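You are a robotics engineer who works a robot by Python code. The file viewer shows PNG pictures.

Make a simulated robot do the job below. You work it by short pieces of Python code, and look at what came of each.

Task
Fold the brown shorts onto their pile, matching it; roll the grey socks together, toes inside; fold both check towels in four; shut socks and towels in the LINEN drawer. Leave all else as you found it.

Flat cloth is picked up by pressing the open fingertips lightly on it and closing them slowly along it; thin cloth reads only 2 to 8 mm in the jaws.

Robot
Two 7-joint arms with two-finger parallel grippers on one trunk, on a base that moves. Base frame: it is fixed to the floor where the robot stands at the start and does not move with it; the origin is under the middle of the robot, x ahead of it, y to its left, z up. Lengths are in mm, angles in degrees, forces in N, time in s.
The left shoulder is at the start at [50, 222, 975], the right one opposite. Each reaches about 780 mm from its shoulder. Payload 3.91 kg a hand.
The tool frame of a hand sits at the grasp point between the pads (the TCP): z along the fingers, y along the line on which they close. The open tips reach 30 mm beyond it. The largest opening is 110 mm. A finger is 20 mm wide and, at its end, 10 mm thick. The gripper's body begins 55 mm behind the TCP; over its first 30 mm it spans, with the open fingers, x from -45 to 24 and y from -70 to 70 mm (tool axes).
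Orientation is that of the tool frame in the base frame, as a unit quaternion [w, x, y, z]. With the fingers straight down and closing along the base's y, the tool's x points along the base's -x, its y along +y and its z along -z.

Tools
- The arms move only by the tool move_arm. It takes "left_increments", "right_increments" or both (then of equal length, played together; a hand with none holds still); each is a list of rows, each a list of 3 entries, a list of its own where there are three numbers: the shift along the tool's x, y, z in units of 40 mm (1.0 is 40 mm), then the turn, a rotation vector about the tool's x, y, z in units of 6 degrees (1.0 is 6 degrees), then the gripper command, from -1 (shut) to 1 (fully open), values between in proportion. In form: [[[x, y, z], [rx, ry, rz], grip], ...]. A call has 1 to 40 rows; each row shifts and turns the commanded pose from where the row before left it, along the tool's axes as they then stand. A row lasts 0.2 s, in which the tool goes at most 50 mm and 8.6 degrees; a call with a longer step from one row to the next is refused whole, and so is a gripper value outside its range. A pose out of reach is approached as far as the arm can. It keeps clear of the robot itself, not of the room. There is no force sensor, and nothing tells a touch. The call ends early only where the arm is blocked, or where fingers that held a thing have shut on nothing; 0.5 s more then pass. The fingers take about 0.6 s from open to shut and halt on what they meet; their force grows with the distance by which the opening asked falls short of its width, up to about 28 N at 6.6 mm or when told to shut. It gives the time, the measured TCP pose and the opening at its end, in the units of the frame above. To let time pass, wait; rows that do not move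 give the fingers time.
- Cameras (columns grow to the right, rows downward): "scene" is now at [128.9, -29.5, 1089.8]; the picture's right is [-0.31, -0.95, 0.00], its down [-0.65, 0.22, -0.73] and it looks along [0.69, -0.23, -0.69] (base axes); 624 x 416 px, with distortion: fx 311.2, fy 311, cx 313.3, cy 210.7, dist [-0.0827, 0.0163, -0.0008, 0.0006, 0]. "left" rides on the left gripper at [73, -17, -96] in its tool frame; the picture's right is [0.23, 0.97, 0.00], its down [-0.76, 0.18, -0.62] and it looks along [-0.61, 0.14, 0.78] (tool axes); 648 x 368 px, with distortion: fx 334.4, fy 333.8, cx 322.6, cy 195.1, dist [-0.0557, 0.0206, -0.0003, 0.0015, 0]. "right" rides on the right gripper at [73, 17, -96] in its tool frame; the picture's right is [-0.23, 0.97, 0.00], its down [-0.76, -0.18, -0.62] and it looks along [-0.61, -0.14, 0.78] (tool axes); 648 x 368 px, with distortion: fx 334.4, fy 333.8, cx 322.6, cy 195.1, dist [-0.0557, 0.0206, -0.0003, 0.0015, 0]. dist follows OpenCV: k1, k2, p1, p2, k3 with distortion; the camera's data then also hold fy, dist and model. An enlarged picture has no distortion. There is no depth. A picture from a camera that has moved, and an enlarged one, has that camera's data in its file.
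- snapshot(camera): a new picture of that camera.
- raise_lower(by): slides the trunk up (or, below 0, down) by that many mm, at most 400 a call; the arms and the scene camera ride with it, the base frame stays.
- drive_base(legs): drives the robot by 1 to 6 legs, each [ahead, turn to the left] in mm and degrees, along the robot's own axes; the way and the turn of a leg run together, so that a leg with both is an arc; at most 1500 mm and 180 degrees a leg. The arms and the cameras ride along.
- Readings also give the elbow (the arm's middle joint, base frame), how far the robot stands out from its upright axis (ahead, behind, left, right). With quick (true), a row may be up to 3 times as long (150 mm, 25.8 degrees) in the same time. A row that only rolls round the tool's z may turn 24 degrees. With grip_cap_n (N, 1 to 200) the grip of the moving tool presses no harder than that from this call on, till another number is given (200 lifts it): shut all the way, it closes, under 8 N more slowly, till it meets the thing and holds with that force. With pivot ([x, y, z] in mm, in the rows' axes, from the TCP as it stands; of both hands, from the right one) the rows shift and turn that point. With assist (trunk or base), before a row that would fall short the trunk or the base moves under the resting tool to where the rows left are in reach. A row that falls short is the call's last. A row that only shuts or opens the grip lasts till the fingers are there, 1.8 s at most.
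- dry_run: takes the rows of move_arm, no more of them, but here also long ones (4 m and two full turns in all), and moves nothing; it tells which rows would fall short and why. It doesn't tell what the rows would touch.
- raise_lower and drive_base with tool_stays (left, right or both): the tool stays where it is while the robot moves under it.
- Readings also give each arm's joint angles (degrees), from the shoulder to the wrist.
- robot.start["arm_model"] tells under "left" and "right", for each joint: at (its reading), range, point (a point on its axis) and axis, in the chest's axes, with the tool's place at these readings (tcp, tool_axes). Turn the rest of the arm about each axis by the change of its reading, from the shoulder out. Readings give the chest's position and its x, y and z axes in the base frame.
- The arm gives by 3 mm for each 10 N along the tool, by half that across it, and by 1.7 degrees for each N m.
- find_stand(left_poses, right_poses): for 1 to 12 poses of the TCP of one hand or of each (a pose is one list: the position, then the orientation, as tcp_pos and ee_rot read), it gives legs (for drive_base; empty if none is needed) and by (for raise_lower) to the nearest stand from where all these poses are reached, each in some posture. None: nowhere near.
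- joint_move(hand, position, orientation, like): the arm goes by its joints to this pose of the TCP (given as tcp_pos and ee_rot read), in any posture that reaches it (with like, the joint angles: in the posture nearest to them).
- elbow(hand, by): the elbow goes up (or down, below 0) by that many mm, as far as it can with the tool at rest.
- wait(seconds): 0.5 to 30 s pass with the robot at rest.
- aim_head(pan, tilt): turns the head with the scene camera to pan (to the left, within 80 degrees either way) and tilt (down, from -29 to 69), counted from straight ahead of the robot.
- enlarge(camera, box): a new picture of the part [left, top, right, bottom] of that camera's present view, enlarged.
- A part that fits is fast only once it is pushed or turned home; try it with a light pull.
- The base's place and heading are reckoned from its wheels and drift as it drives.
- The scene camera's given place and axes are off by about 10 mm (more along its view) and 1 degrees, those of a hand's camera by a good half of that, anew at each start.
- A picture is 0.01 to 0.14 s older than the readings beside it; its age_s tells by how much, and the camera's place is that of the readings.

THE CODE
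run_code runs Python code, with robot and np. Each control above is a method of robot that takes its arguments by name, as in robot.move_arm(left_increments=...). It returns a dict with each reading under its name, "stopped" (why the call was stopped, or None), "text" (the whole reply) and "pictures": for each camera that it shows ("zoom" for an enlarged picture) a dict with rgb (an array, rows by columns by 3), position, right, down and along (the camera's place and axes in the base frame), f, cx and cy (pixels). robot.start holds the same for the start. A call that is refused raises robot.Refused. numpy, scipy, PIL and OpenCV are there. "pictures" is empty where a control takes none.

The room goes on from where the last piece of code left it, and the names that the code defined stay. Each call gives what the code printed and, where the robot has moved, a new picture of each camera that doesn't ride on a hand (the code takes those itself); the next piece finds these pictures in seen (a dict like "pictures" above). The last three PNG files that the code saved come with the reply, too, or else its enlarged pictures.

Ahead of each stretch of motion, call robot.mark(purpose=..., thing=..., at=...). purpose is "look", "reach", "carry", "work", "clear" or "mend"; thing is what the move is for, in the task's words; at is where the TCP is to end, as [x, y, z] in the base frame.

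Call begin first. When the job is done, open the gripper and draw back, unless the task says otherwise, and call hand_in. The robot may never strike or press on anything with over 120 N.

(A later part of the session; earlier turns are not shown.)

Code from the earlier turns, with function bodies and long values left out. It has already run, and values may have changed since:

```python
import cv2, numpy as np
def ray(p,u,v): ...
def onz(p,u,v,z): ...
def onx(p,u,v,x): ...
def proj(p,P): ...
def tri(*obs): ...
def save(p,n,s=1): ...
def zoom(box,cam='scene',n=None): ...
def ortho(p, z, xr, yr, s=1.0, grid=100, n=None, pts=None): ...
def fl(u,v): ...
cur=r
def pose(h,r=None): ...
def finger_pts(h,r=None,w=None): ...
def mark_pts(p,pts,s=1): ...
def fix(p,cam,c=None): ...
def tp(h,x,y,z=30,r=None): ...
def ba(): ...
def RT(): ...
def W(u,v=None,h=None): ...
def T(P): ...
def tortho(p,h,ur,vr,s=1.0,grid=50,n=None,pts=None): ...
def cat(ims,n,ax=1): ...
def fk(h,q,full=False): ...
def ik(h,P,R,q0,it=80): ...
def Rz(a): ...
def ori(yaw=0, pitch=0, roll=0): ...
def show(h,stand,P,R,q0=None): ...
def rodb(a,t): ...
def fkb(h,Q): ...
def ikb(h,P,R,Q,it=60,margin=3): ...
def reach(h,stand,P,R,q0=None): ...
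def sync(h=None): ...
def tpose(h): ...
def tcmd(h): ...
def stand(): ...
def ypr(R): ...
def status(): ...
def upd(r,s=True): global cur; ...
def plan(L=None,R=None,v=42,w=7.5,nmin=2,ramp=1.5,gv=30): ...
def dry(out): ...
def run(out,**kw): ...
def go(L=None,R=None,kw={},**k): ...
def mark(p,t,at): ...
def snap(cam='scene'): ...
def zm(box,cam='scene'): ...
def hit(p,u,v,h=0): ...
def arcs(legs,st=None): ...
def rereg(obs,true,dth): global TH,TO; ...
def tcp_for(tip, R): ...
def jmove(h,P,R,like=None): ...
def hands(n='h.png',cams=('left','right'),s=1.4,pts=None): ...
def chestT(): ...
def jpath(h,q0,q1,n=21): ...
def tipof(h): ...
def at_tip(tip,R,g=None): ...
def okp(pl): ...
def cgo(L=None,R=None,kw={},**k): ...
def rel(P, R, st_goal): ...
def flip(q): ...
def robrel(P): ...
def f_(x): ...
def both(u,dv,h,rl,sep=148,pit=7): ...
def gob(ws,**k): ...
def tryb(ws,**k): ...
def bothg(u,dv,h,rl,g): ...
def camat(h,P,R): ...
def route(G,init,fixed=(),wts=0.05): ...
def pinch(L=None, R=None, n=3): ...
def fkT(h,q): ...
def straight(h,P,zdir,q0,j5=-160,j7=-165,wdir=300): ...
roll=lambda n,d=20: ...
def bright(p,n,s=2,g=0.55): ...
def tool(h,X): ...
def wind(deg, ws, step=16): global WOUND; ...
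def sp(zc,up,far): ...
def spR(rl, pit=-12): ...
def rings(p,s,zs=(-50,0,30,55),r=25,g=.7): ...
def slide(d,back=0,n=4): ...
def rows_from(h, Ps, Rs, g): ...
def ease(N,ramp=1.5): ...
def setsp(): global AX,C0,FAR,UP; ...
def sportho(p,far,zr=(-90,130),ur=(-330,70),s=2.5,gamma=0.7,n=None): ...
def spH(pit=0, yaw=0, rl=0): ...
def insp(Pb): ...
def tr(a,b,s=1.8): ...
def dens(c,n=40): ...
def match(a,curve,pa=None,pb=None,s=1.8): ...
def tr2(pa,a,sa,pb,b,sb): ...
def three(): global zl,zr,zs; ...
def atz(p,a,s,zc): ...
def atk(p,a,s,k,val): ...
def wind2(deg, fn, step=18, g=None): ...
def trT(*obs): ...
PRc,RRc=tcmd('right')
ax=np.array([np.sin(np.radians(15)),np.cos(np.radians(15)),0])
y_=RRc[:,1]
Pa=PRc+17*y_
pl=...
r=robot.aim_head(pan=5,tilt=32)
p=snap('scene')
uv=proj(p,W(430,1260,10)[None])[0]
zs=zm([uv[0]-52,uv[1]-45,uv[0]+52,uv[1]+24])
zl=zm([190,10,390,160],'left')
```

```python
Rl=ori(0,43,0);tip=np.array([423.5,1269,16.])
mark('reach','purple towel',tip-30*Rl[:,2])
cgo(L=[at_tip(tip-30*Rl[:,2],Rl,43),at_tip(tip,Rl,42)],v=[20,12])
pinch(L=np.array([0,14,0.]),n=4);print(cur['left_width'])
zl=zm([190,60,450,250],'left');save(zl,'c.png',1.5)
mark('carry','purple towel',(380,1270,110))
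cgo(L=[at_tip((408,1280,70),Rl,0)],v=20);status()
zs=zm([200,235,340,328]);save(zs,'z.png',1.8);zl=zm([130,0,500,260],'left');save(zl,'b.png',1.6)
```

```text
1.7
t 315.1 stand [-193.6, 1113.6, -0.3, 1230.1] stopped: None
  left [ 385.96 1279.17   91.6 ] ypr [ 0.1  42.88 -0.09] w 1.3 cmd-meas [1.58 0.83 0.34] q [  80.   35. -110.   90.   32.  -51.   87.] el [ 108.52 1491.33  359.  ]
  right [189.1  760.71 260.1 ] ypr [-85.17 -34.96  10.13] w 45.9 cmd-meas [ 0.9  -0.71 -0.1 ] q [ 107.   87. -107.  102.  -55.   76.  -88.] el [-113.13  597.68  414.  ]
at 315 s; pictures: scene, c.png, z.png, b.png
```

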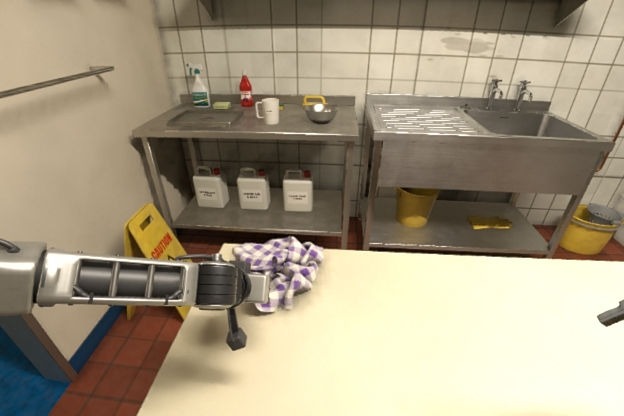

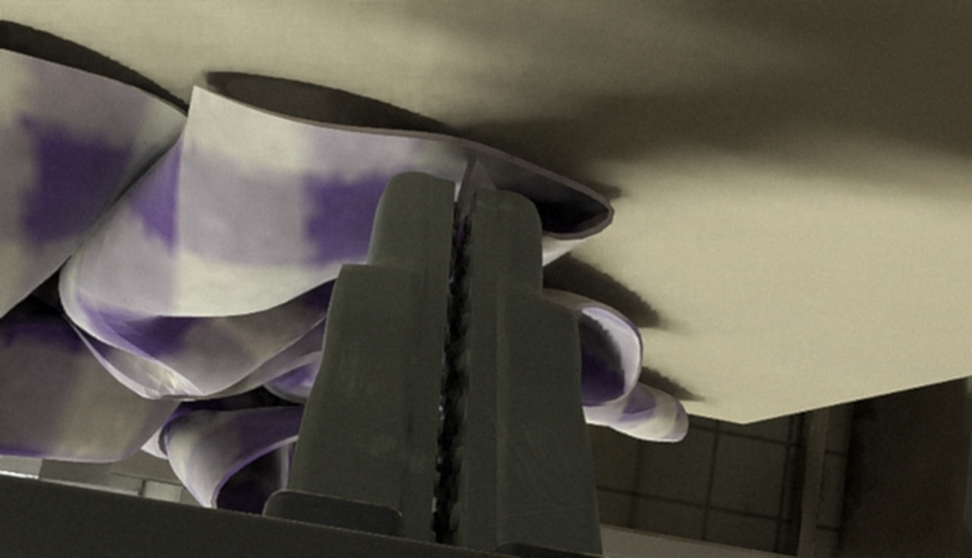

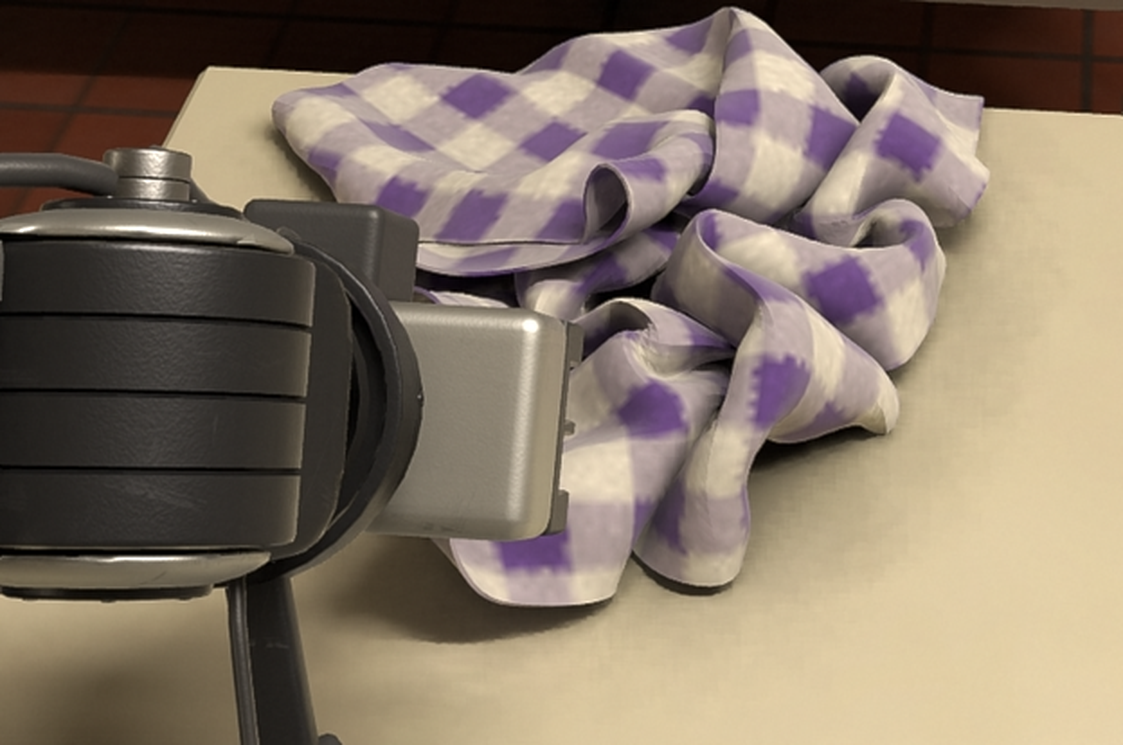

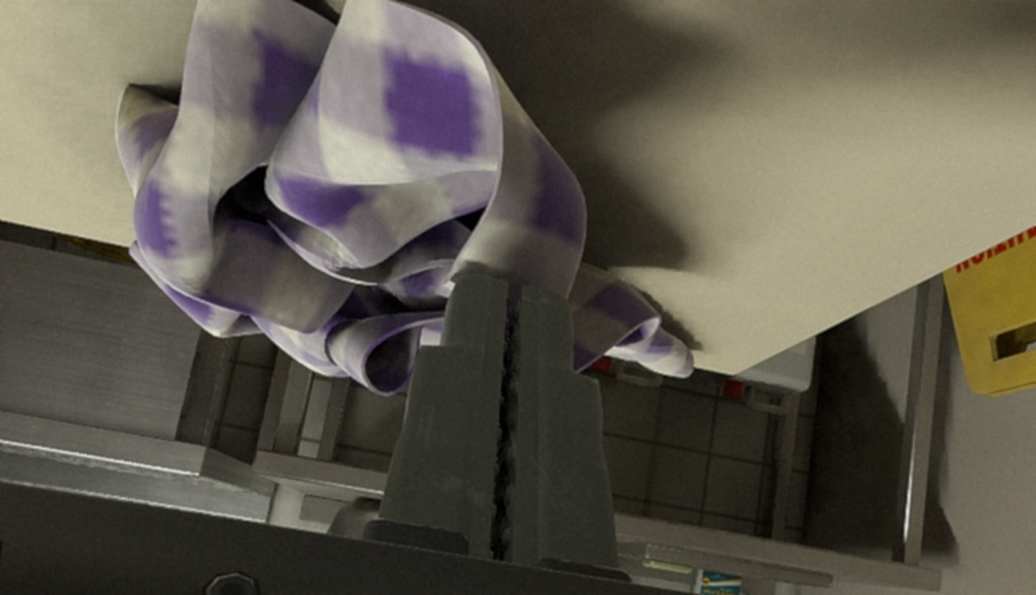

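```python
R1=ori(-20,50,0)
mark('carry','purple towel',(320,1170,560))
cgo(L=[at_tip((395,1250,260),Rl,0),at_tip((335,1150,560),R1,0)],v=38);status()
r=robot.aim_head(pan=0,tilt=27);upd(r,False)
p=snap('scene');save(p,'s.png',2)
```

```text
t 318.6 stand [-193.7, 1113.6, -0.2, 1230.9] stopped: None
  left [ 313.25 1157.41  579.2 ] ypr [-20.    49.96   0.15] w 1.3 cmd-meas [0.16 0.45 0.08] q [127.  26. -83.  87.  87. -79.  47.] el [  76.54 1448.97  580.  ]
  right [189.08 760.81 260.1 ] ypr [-85.17 -34.96  10.13] w 45.9 cmd-meas [ 0.92 -0.81 -0.1 ] q [ 107.   87. -107.  102.  -55.   76.  -88.] el [-113.13  597.68  415.  ]
at 320 s; pictures: scene, s.png
```

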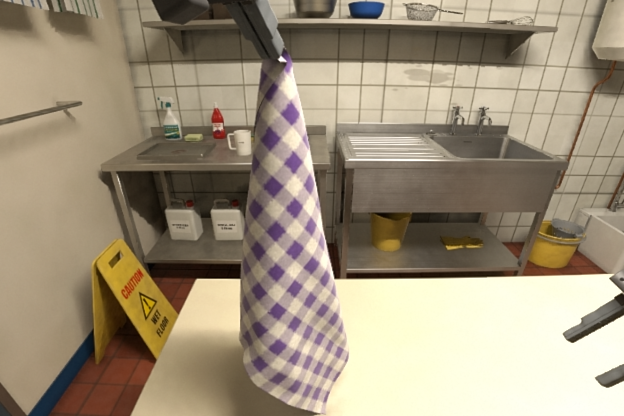

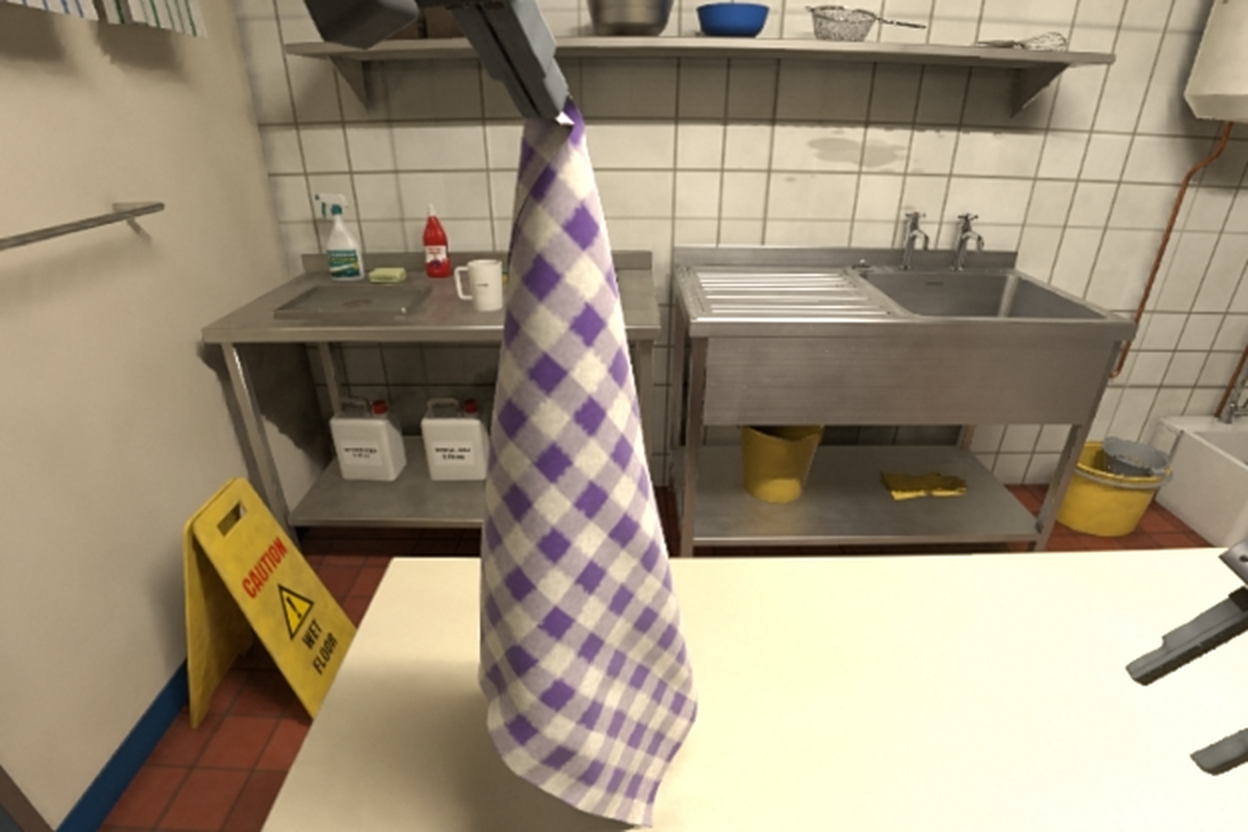

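```python
R1=ori(-90,45,15);Rr=ori(-90,-85,0)
mark('reach','purple towel',(300,950,230))
cgo(L=[at_tip((325,1180,585),R1,0)],R=[at_tip((300,960,215),Rr,50)],v=30,w=6);status()
r=robot.aim_head(pan=0,tilt=36);upd(r,False)
p=snap('scene');zs=zm([170,130,440,330]);save(zs,'z.png',1.8);zr=snap('right');save(zr,'a.png',1.8)
```

```text
t 323.0 stand [-193.7, 1113.6, -0.3, 1229.6] stopped: None
  left [ 319.86 1200.67  605.1 ] ypr [-89.98  45.24  15.03] w 1.3 cmd-meas [-0.35  0.54  0.39] q [115.  24. -63.  55. 117. -93. -48.] el [ 104.71 1444.91  537.  ]
  right [299.05 931.69 218.  ] ypr [-89.81 -85.1   -0.09] w 48.8 cmd-meas [ 0.95 -1.57 -0.39] q [  78.   51. -105.   70.    5.   70. -116.] el [ 49.92 673.89 361.  ]
at 325 s; pictures: scene, z.png, a.png
```

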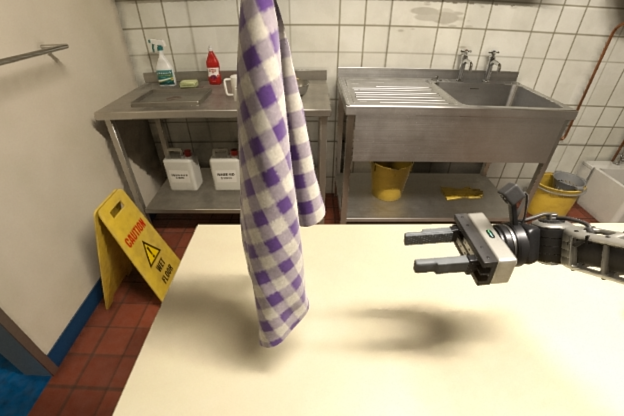

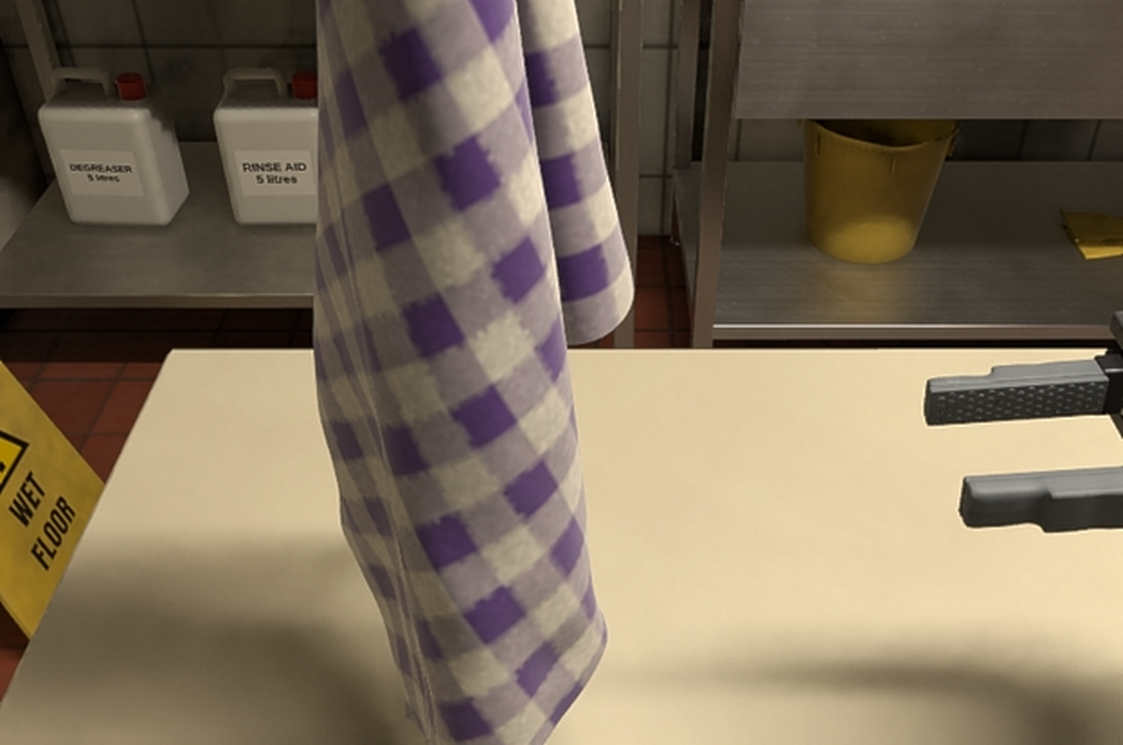

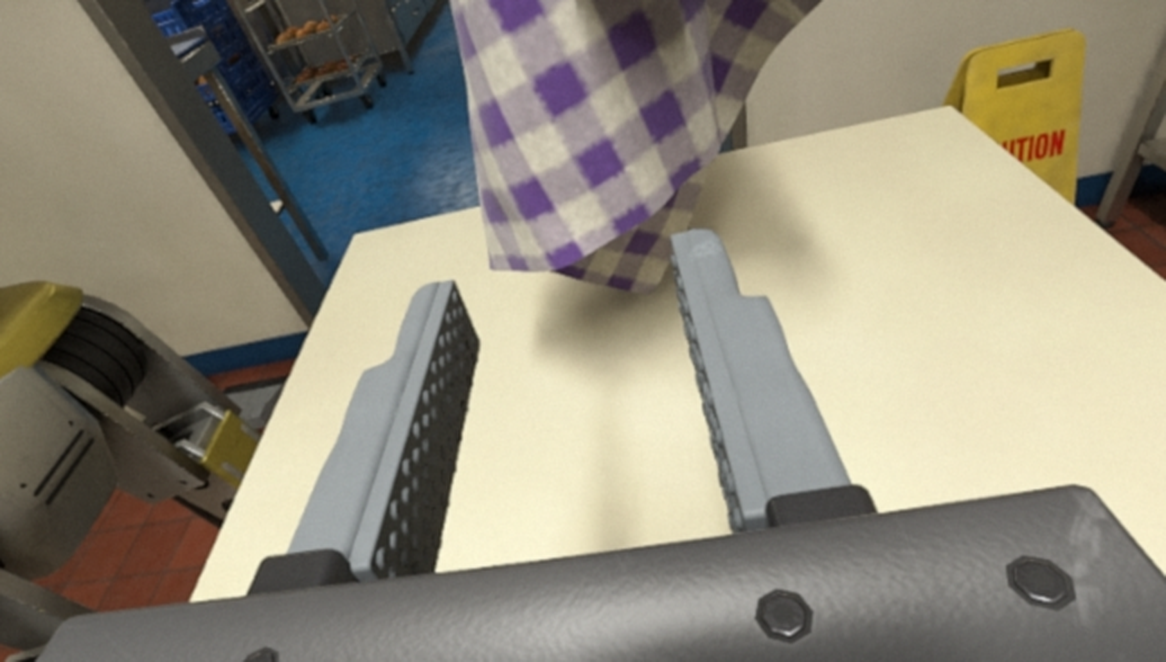

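```python
zl=snap('left');save(zl,'b.png',1.8)
def atT(p,a,s,k,val):
    o,d=ray(p,a[0]/s,a[1]/s);i0=T(o);i1=T(o+d);t_=(val-i0[k])/(i1[k]-i0[k]);return (i0+t_*(i1-i0)).round()
print([atT(zs,(632,300),1.8,0,k) for k in(340,370,400,430)])
print([atT(zs,(570,345),1.8,0,k) for k in(340,370,400,430)])
print(trT((zr,492/1.8,268/1.8),(p,308,308)),trT((zr,640/1.8,290/1.8),(p,268,347)))
```

```text
[array([ 340., 1089.,  261.]), array([ 370., 1088.,  239.]), array([ 400., 1086.,  217.]), array([ 430., 1085.,  195.])]
[array([ 340., 1115.,  237.]), array([ 370., 1116.,  213.]), array([ 400., 1117.,  189.]), array([ 430., 1117.,  165.])]
(array([ 245. , 1108.2,  137.7]), [9.5, 9.5]) (array([ 289.4, 1199.3,    6.4]), [23.2, 23.2])
at 327 s; pictures: b.png
```

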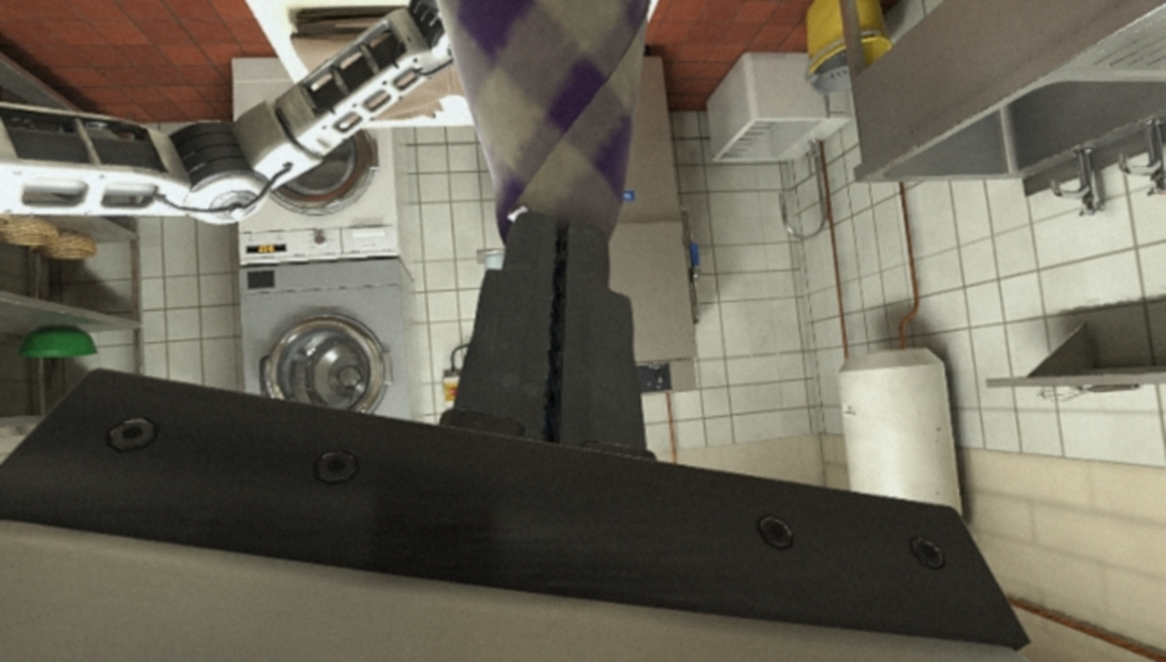

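```python
Rr=ori(-90,-92,0)
mark('reach','purple towel',(370,960,265))
cgo(R=[at_tip((372,990,265),Rr,50)],v=30,w=6);status()
p=snap('scene');zs=zm([200,110,410,290]);save(zs,'z.png',1.8);zr=snap('right');save(zr,'a.png',1.8)
```

```text
t 328.5 stand [-193.7, 1113.6, -0.3, 1229.6] stopped: None
  left [ 320.07 1200.61  605.  ] ypr [-89.9   45.22  14.99] w 1.3 cmd-meas [-0.56  0.6   0.49] q [115.  24. -63.  55. 117. -93. -48.] el [ 104.71 1444.91  537.  ]
  right [370.18 961.51 263.9 ] ypr [-89.85 -91.83  -0.16] w 48.8 cmd-meas [ 1.82 -1.49  0.05] q [  77.   36.  -99.   48.    9.   80. -110.] el [ 99.89 734.74 351.  ]
at 329 s; pictures: scene, z.png, a.png
```

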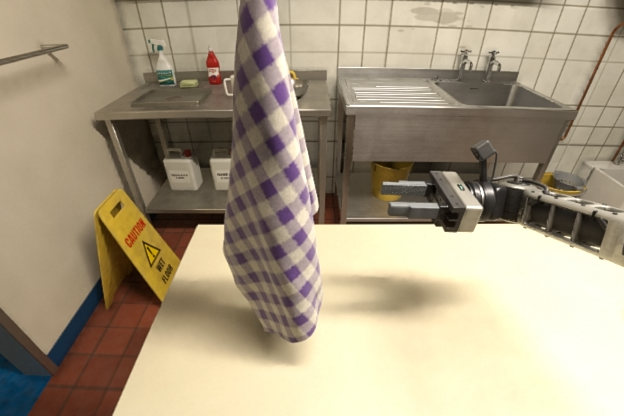

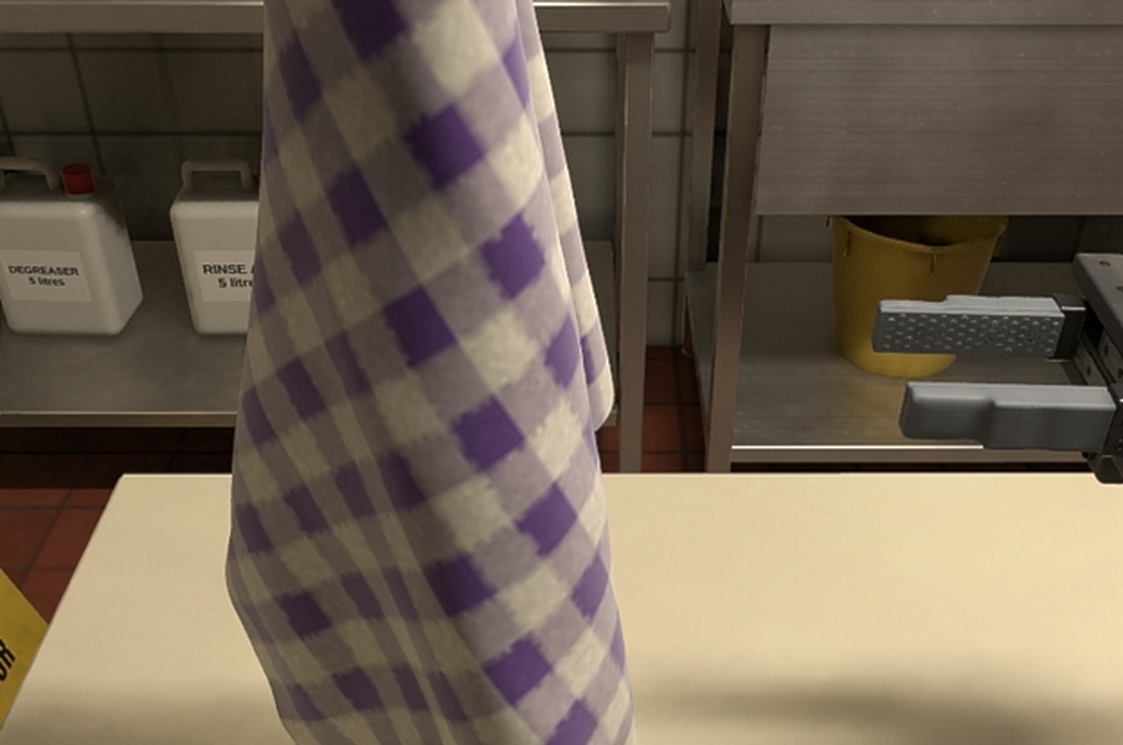

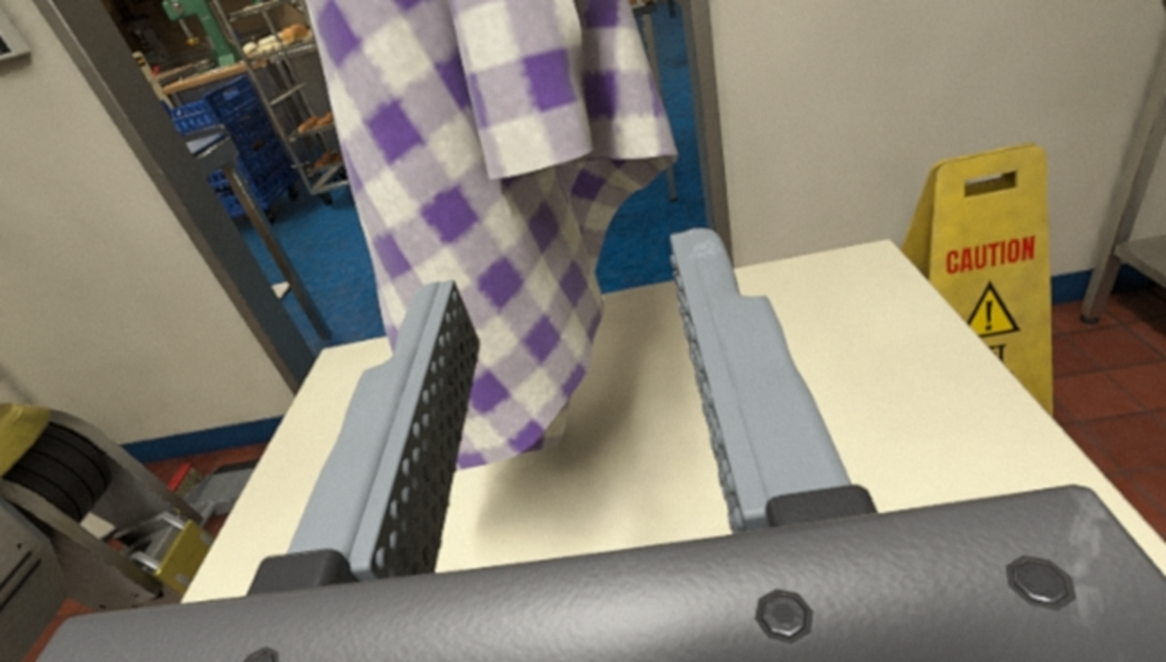

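```python
ims=[]
for i in range(4):
    r=robot.wait(seconds=0.6);upd(r,False);q=snap('right');ims.append(q['rgb'][:300,130:470])
cat(ims,'c.png',1);print(cur['time_s'])
zs=zm([200,110,410,290]);save(zs,'z.png',1.8);zr=zm([190,0,420,150],'right');save(zr,'a.png',1.8)
```

```text
333.0
at 333 s; pictures: scene, c.png, z.png, a.png
```

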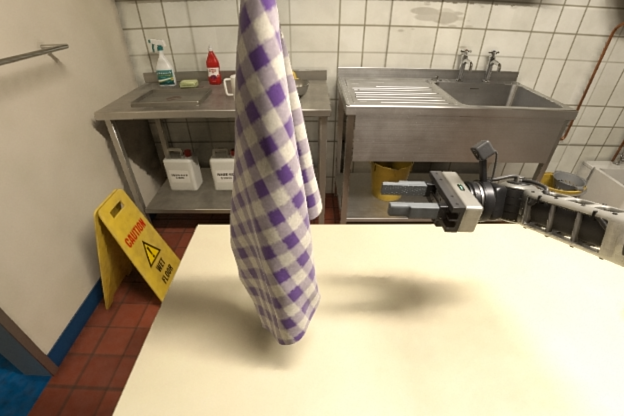

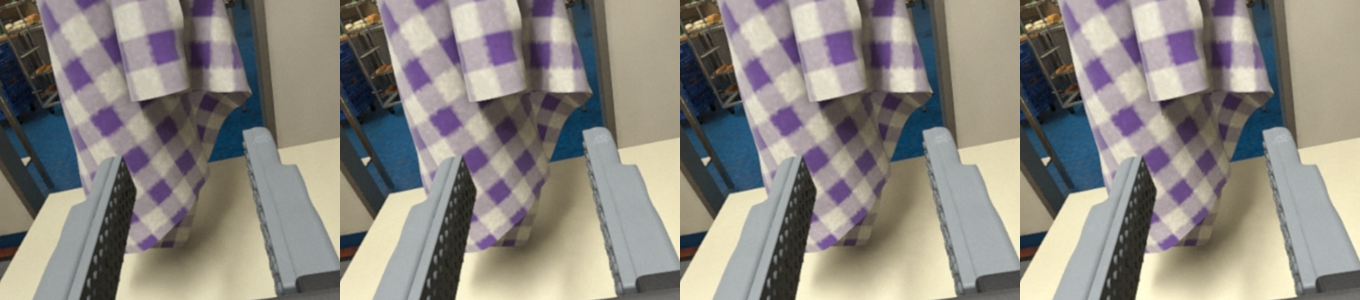

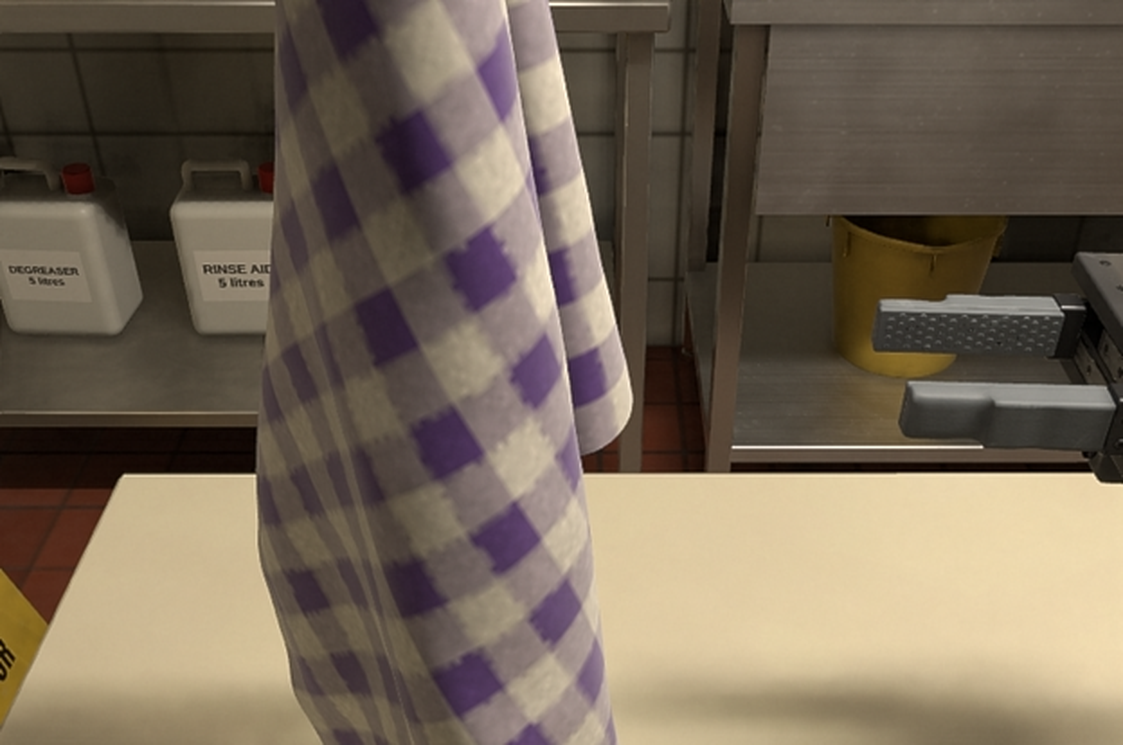

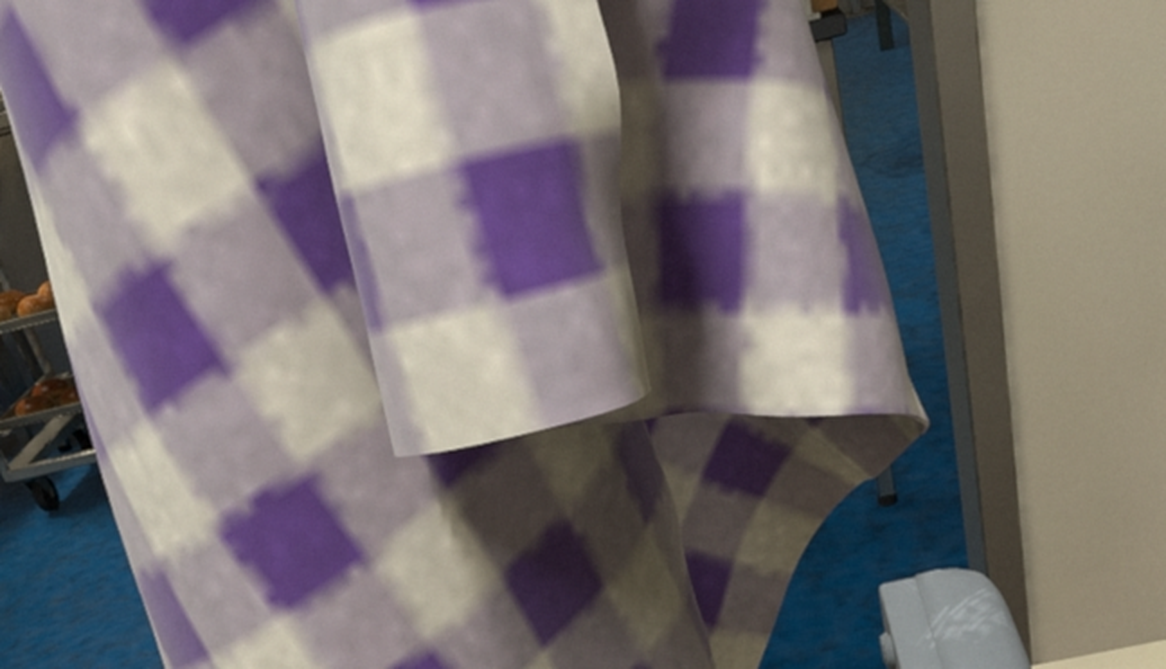

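```python
zs=zm([215,230,395,355]);save(zs,'z.png',1.8);zr=zm([160,120,420,300],'right');save(zr,'a.png',1.6)
p=snap('scene');save(p,'s.png',2)
```

```text
at 333 s; pictures: z.png, a.png, s.png
```

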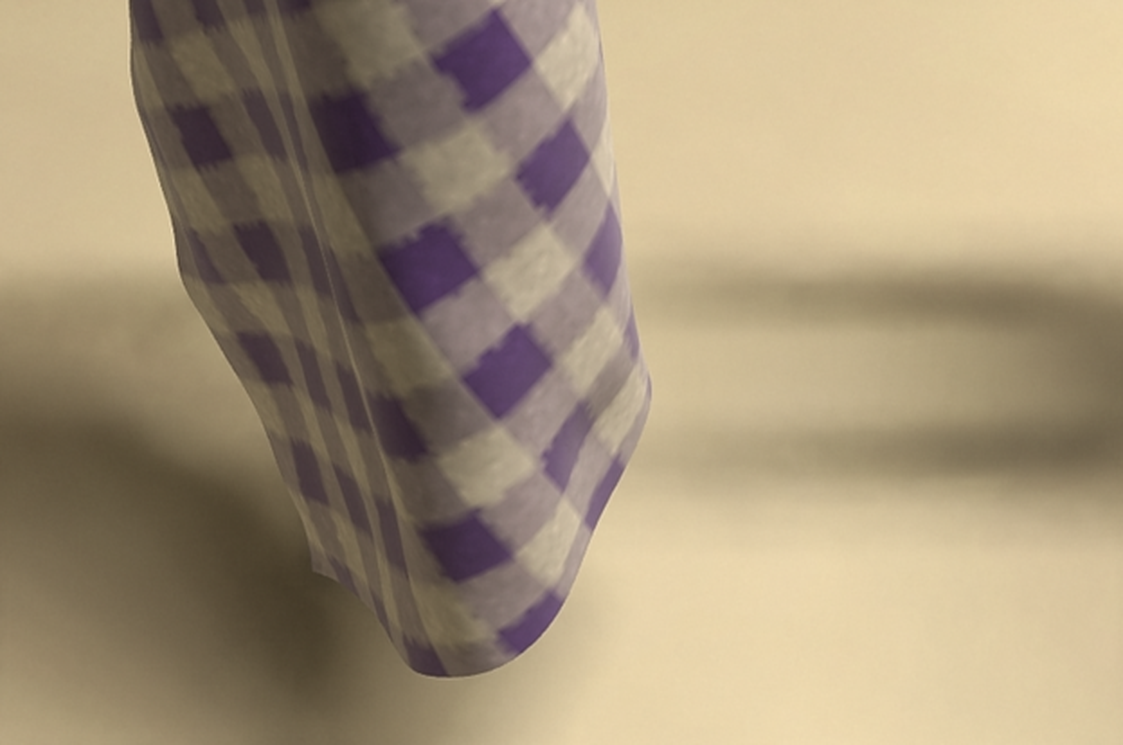

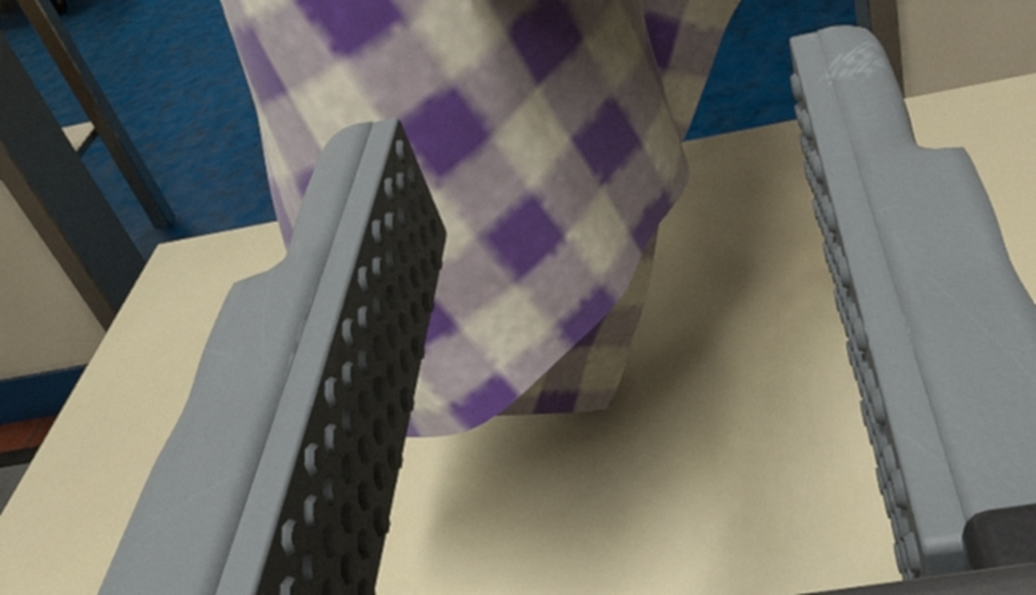

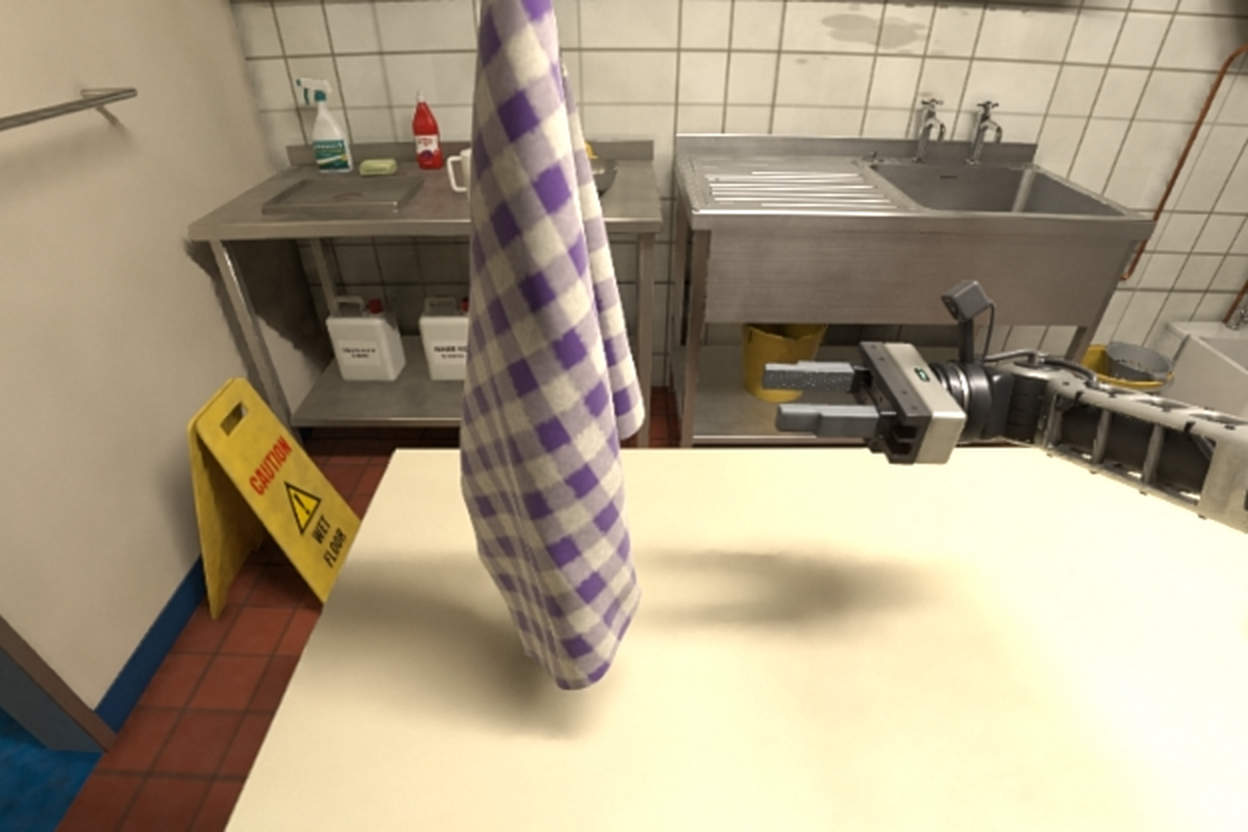

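```python
zs=zm([270,160,360,235]);save(zs,'z.png',1.8);zr=zm([190,0,420,150],'right');save(zr,'a.png',1.8)
for nm,a in dict(near=(395,455),mid=(535,430),far=(648,395),pur_t=(352,198),pur_b=(382,328),wing=(925,420),cone=(330,400)).items(): print(nm,[atT(zr,a,1.8,1,k) for k in(1085,1100,1115,1140)])
```

```text
near [array([ 331., 1085.,  265.]), array([ 326., 1100.,  261.]), array([ 322., 1115.,  256.]), array([ 315., 1140.,  248.])]
mid [array([ 352., 1085.,  264.]), array([ 350., 1100.,  259.]), array([ 347., 1115.,  255.]), array([ 343., 1140.,  246.])]
far [array([ 370., 1085.,  266.]), array([ 369., 1100.,  261.]), array([ 368., 1115.,  256.]), array([ 366., 1140.,  248.])]
pur_t [array([ 337., 1085.,  301.]), array([ 333., 1100.,  299.]), array([ 330., 1115.,  297.]), array([ 323., 1140.,  293.])]
pur_b [array([ 335., 1085.,  284.]), array([ 331., 1100.,  280.]), array([ 327., 1115.,  277.]), array([ 321., 1140.,  271.])]
wing [array([ 410., 1085.,  253.]), array([ 412., 1100.,  247.]), array([ 413., 1115.,  241.]), array([ 416., 1140.,  232.])]
cone [array([ 324., 1085.,  276.]), array([ 319., 1100.,  272.]), array([ 315., 1115.,  267.]), array([ 307., 1140.,  260.])]
at 333 s; pictures: z.png, a.png
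```

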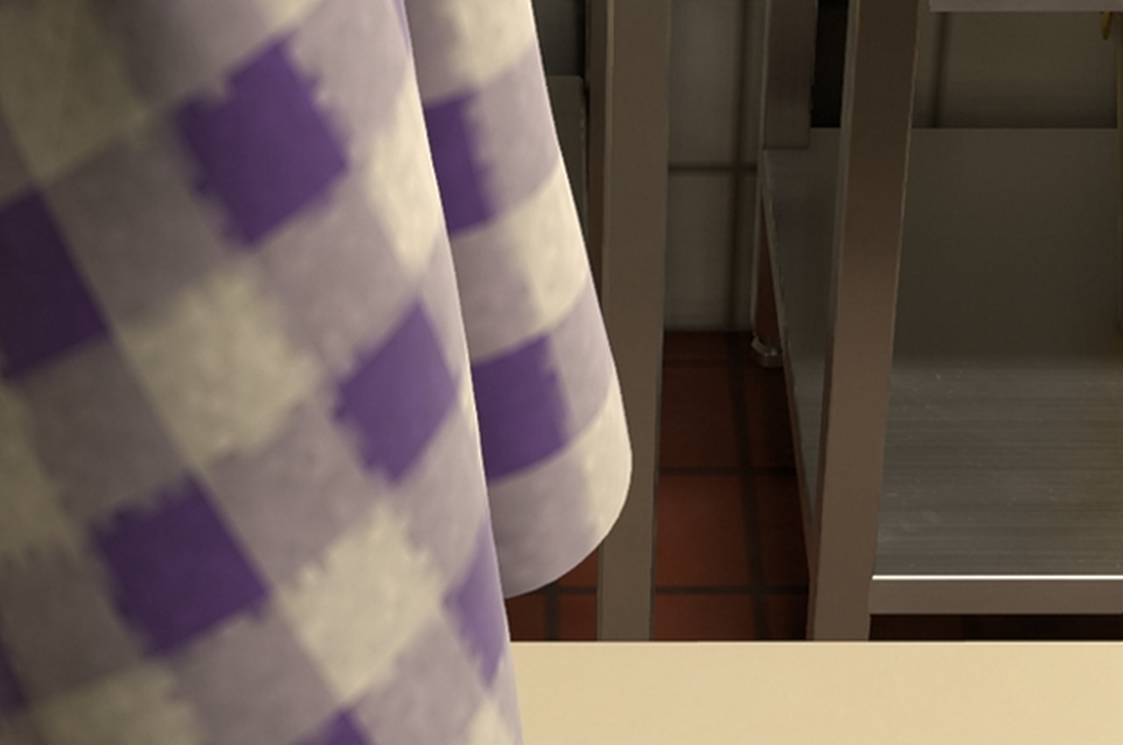

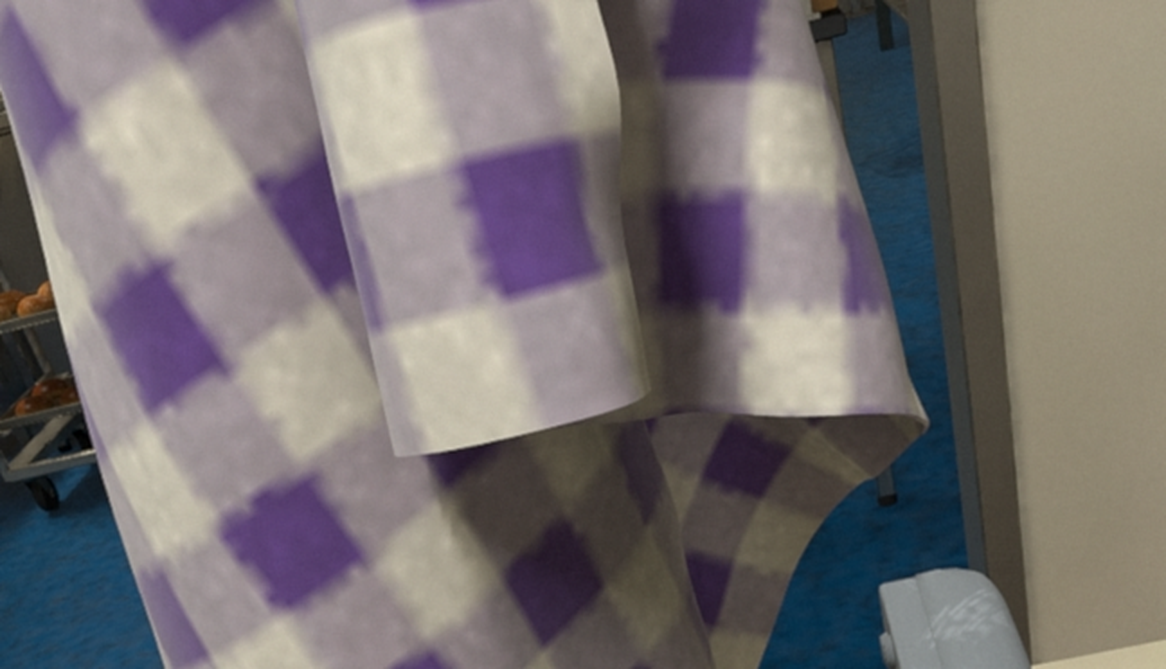

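```python
for nm,a,b in(('pt',(547,335),(352,198)),('pb',(567,445),(382,328)),('bot',(597,545),(407,455)),('bot2',(632,465),(535,430)),('pur near',(483,485),(366,328))):
    print(nm,trT((zs,a[0]/1.8,a[1]/1.8),(zr,b[0]/1.8,b[1]/1.8)))
print([atT(zs,(505,598),1.8,0,k) for k in(315,325,335)])
print('cone sil',[atT(zs,(490,520),1.8,0,k) for k in(270,290,310)])
print('cone check',trT((zs,455/1.8,385/1.8),(zr,100/1.8,310/1.8)),trT((zs,395/1.8,485/1.8),(zr,155/1.8,410/1.8)),trT((zs,420/1.8,303/1.8),(zr,160/1.8,262/1.8)))
for y_ in(-60,-70): show('right',stand(),(332,1090,272),ori(y_,-90,0),cur['right_joint angles'])
```

```text
pt (array([ 331.7, 1105.1,  298. ]), [0.4, 0.4])
pb (array([ 330.4, 1102.1,  279.5]), [0.4, 0.4])
bot (array([ 329.2, 1097.3,  261.3]), [0.3, 0.3])
bot2 (array([ 351. , 1091.7,  261.7]), [0.6, 0.6])
pur near (array([ 324.5, 1114.5,  276.9]), [0.7, 0.7])
[array([ 315., 1111.,  263.]), array([ 325., 1111.,  255.]), array([ 335., 1111.,  247.])]
cone sil [array([ 270., 1113.,  310.]), array([ 290., 1113.,  295.]), array([ 310., 1113.,  280.])]
cone check (array([ 292.5, 1112.8,  301. ]), [12.7, 12.7]) (array([ 292.5, 1120. ,  283.3]), [14.2, 14.2]) (array([ 303.2, 1117.9,  305.8]), [13.6, 13.6])
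right [ 332 1090  272] q [  77.    0.  -97.    8.   -0.  112. -105.] err 1 0 sh [-145.  891.  410.] el [145. 908. 340.] wr [425. 925. 273.]
right [ 332 1090  272] q [  77.   19.  -94.   43.   -1.   85. -105.] err 0 0 sh [-145.  891.  410.] el [136. 813. 345.] wr [397. 911. 272.]
at 333 s; pictures: none, as the robot has not moved
```

```python
Rr=ori(-75,-90,0);tip=np.array([343,1113,270.])
mark('reach','purple towel',tip-30*Rr[:,2])
cgo(R=[at_tip(tip-50*Rr[:,2],Rr,52),at_tip(tip,Rr,52)],v=[28,16])
z0=zm([130,0,520,260],'right');save(z0,'c.png',1.5)
pinch(R=-17*Rr[:,1],n=4);status()
zs=zm([250,140,400,245]);save(zs,'z.png',1.6);zr=zm([130,0,520,260],'right');save(zr,'a.png',1.5)
```

```text
t 336.9 stand [-193.6, 1113.6, -0.3, 1230.6] stopped: None
  left [ 320.07 1200.61  605.  ] ypr [-89.9   45.22  14.99] w 1.3 cmd-meas [-0.56  0.6   0.49] q [115.  25. -63.  56. 117. -93. -48.] el [ 104.53 1445.9   537.  ]
  right [ 332.62 1080.53  270.5 ] ypr [-74.77 -89.94   0.05] w 2.6 cmd-meas [ 1.72 -0.91 -0.5 ] q [  80.   24. -101.   51.    6.   79. -108.] el [128.58 789.72 357.  ]
at 338 s; pictures: scene, c.png, z.png, a.png
```

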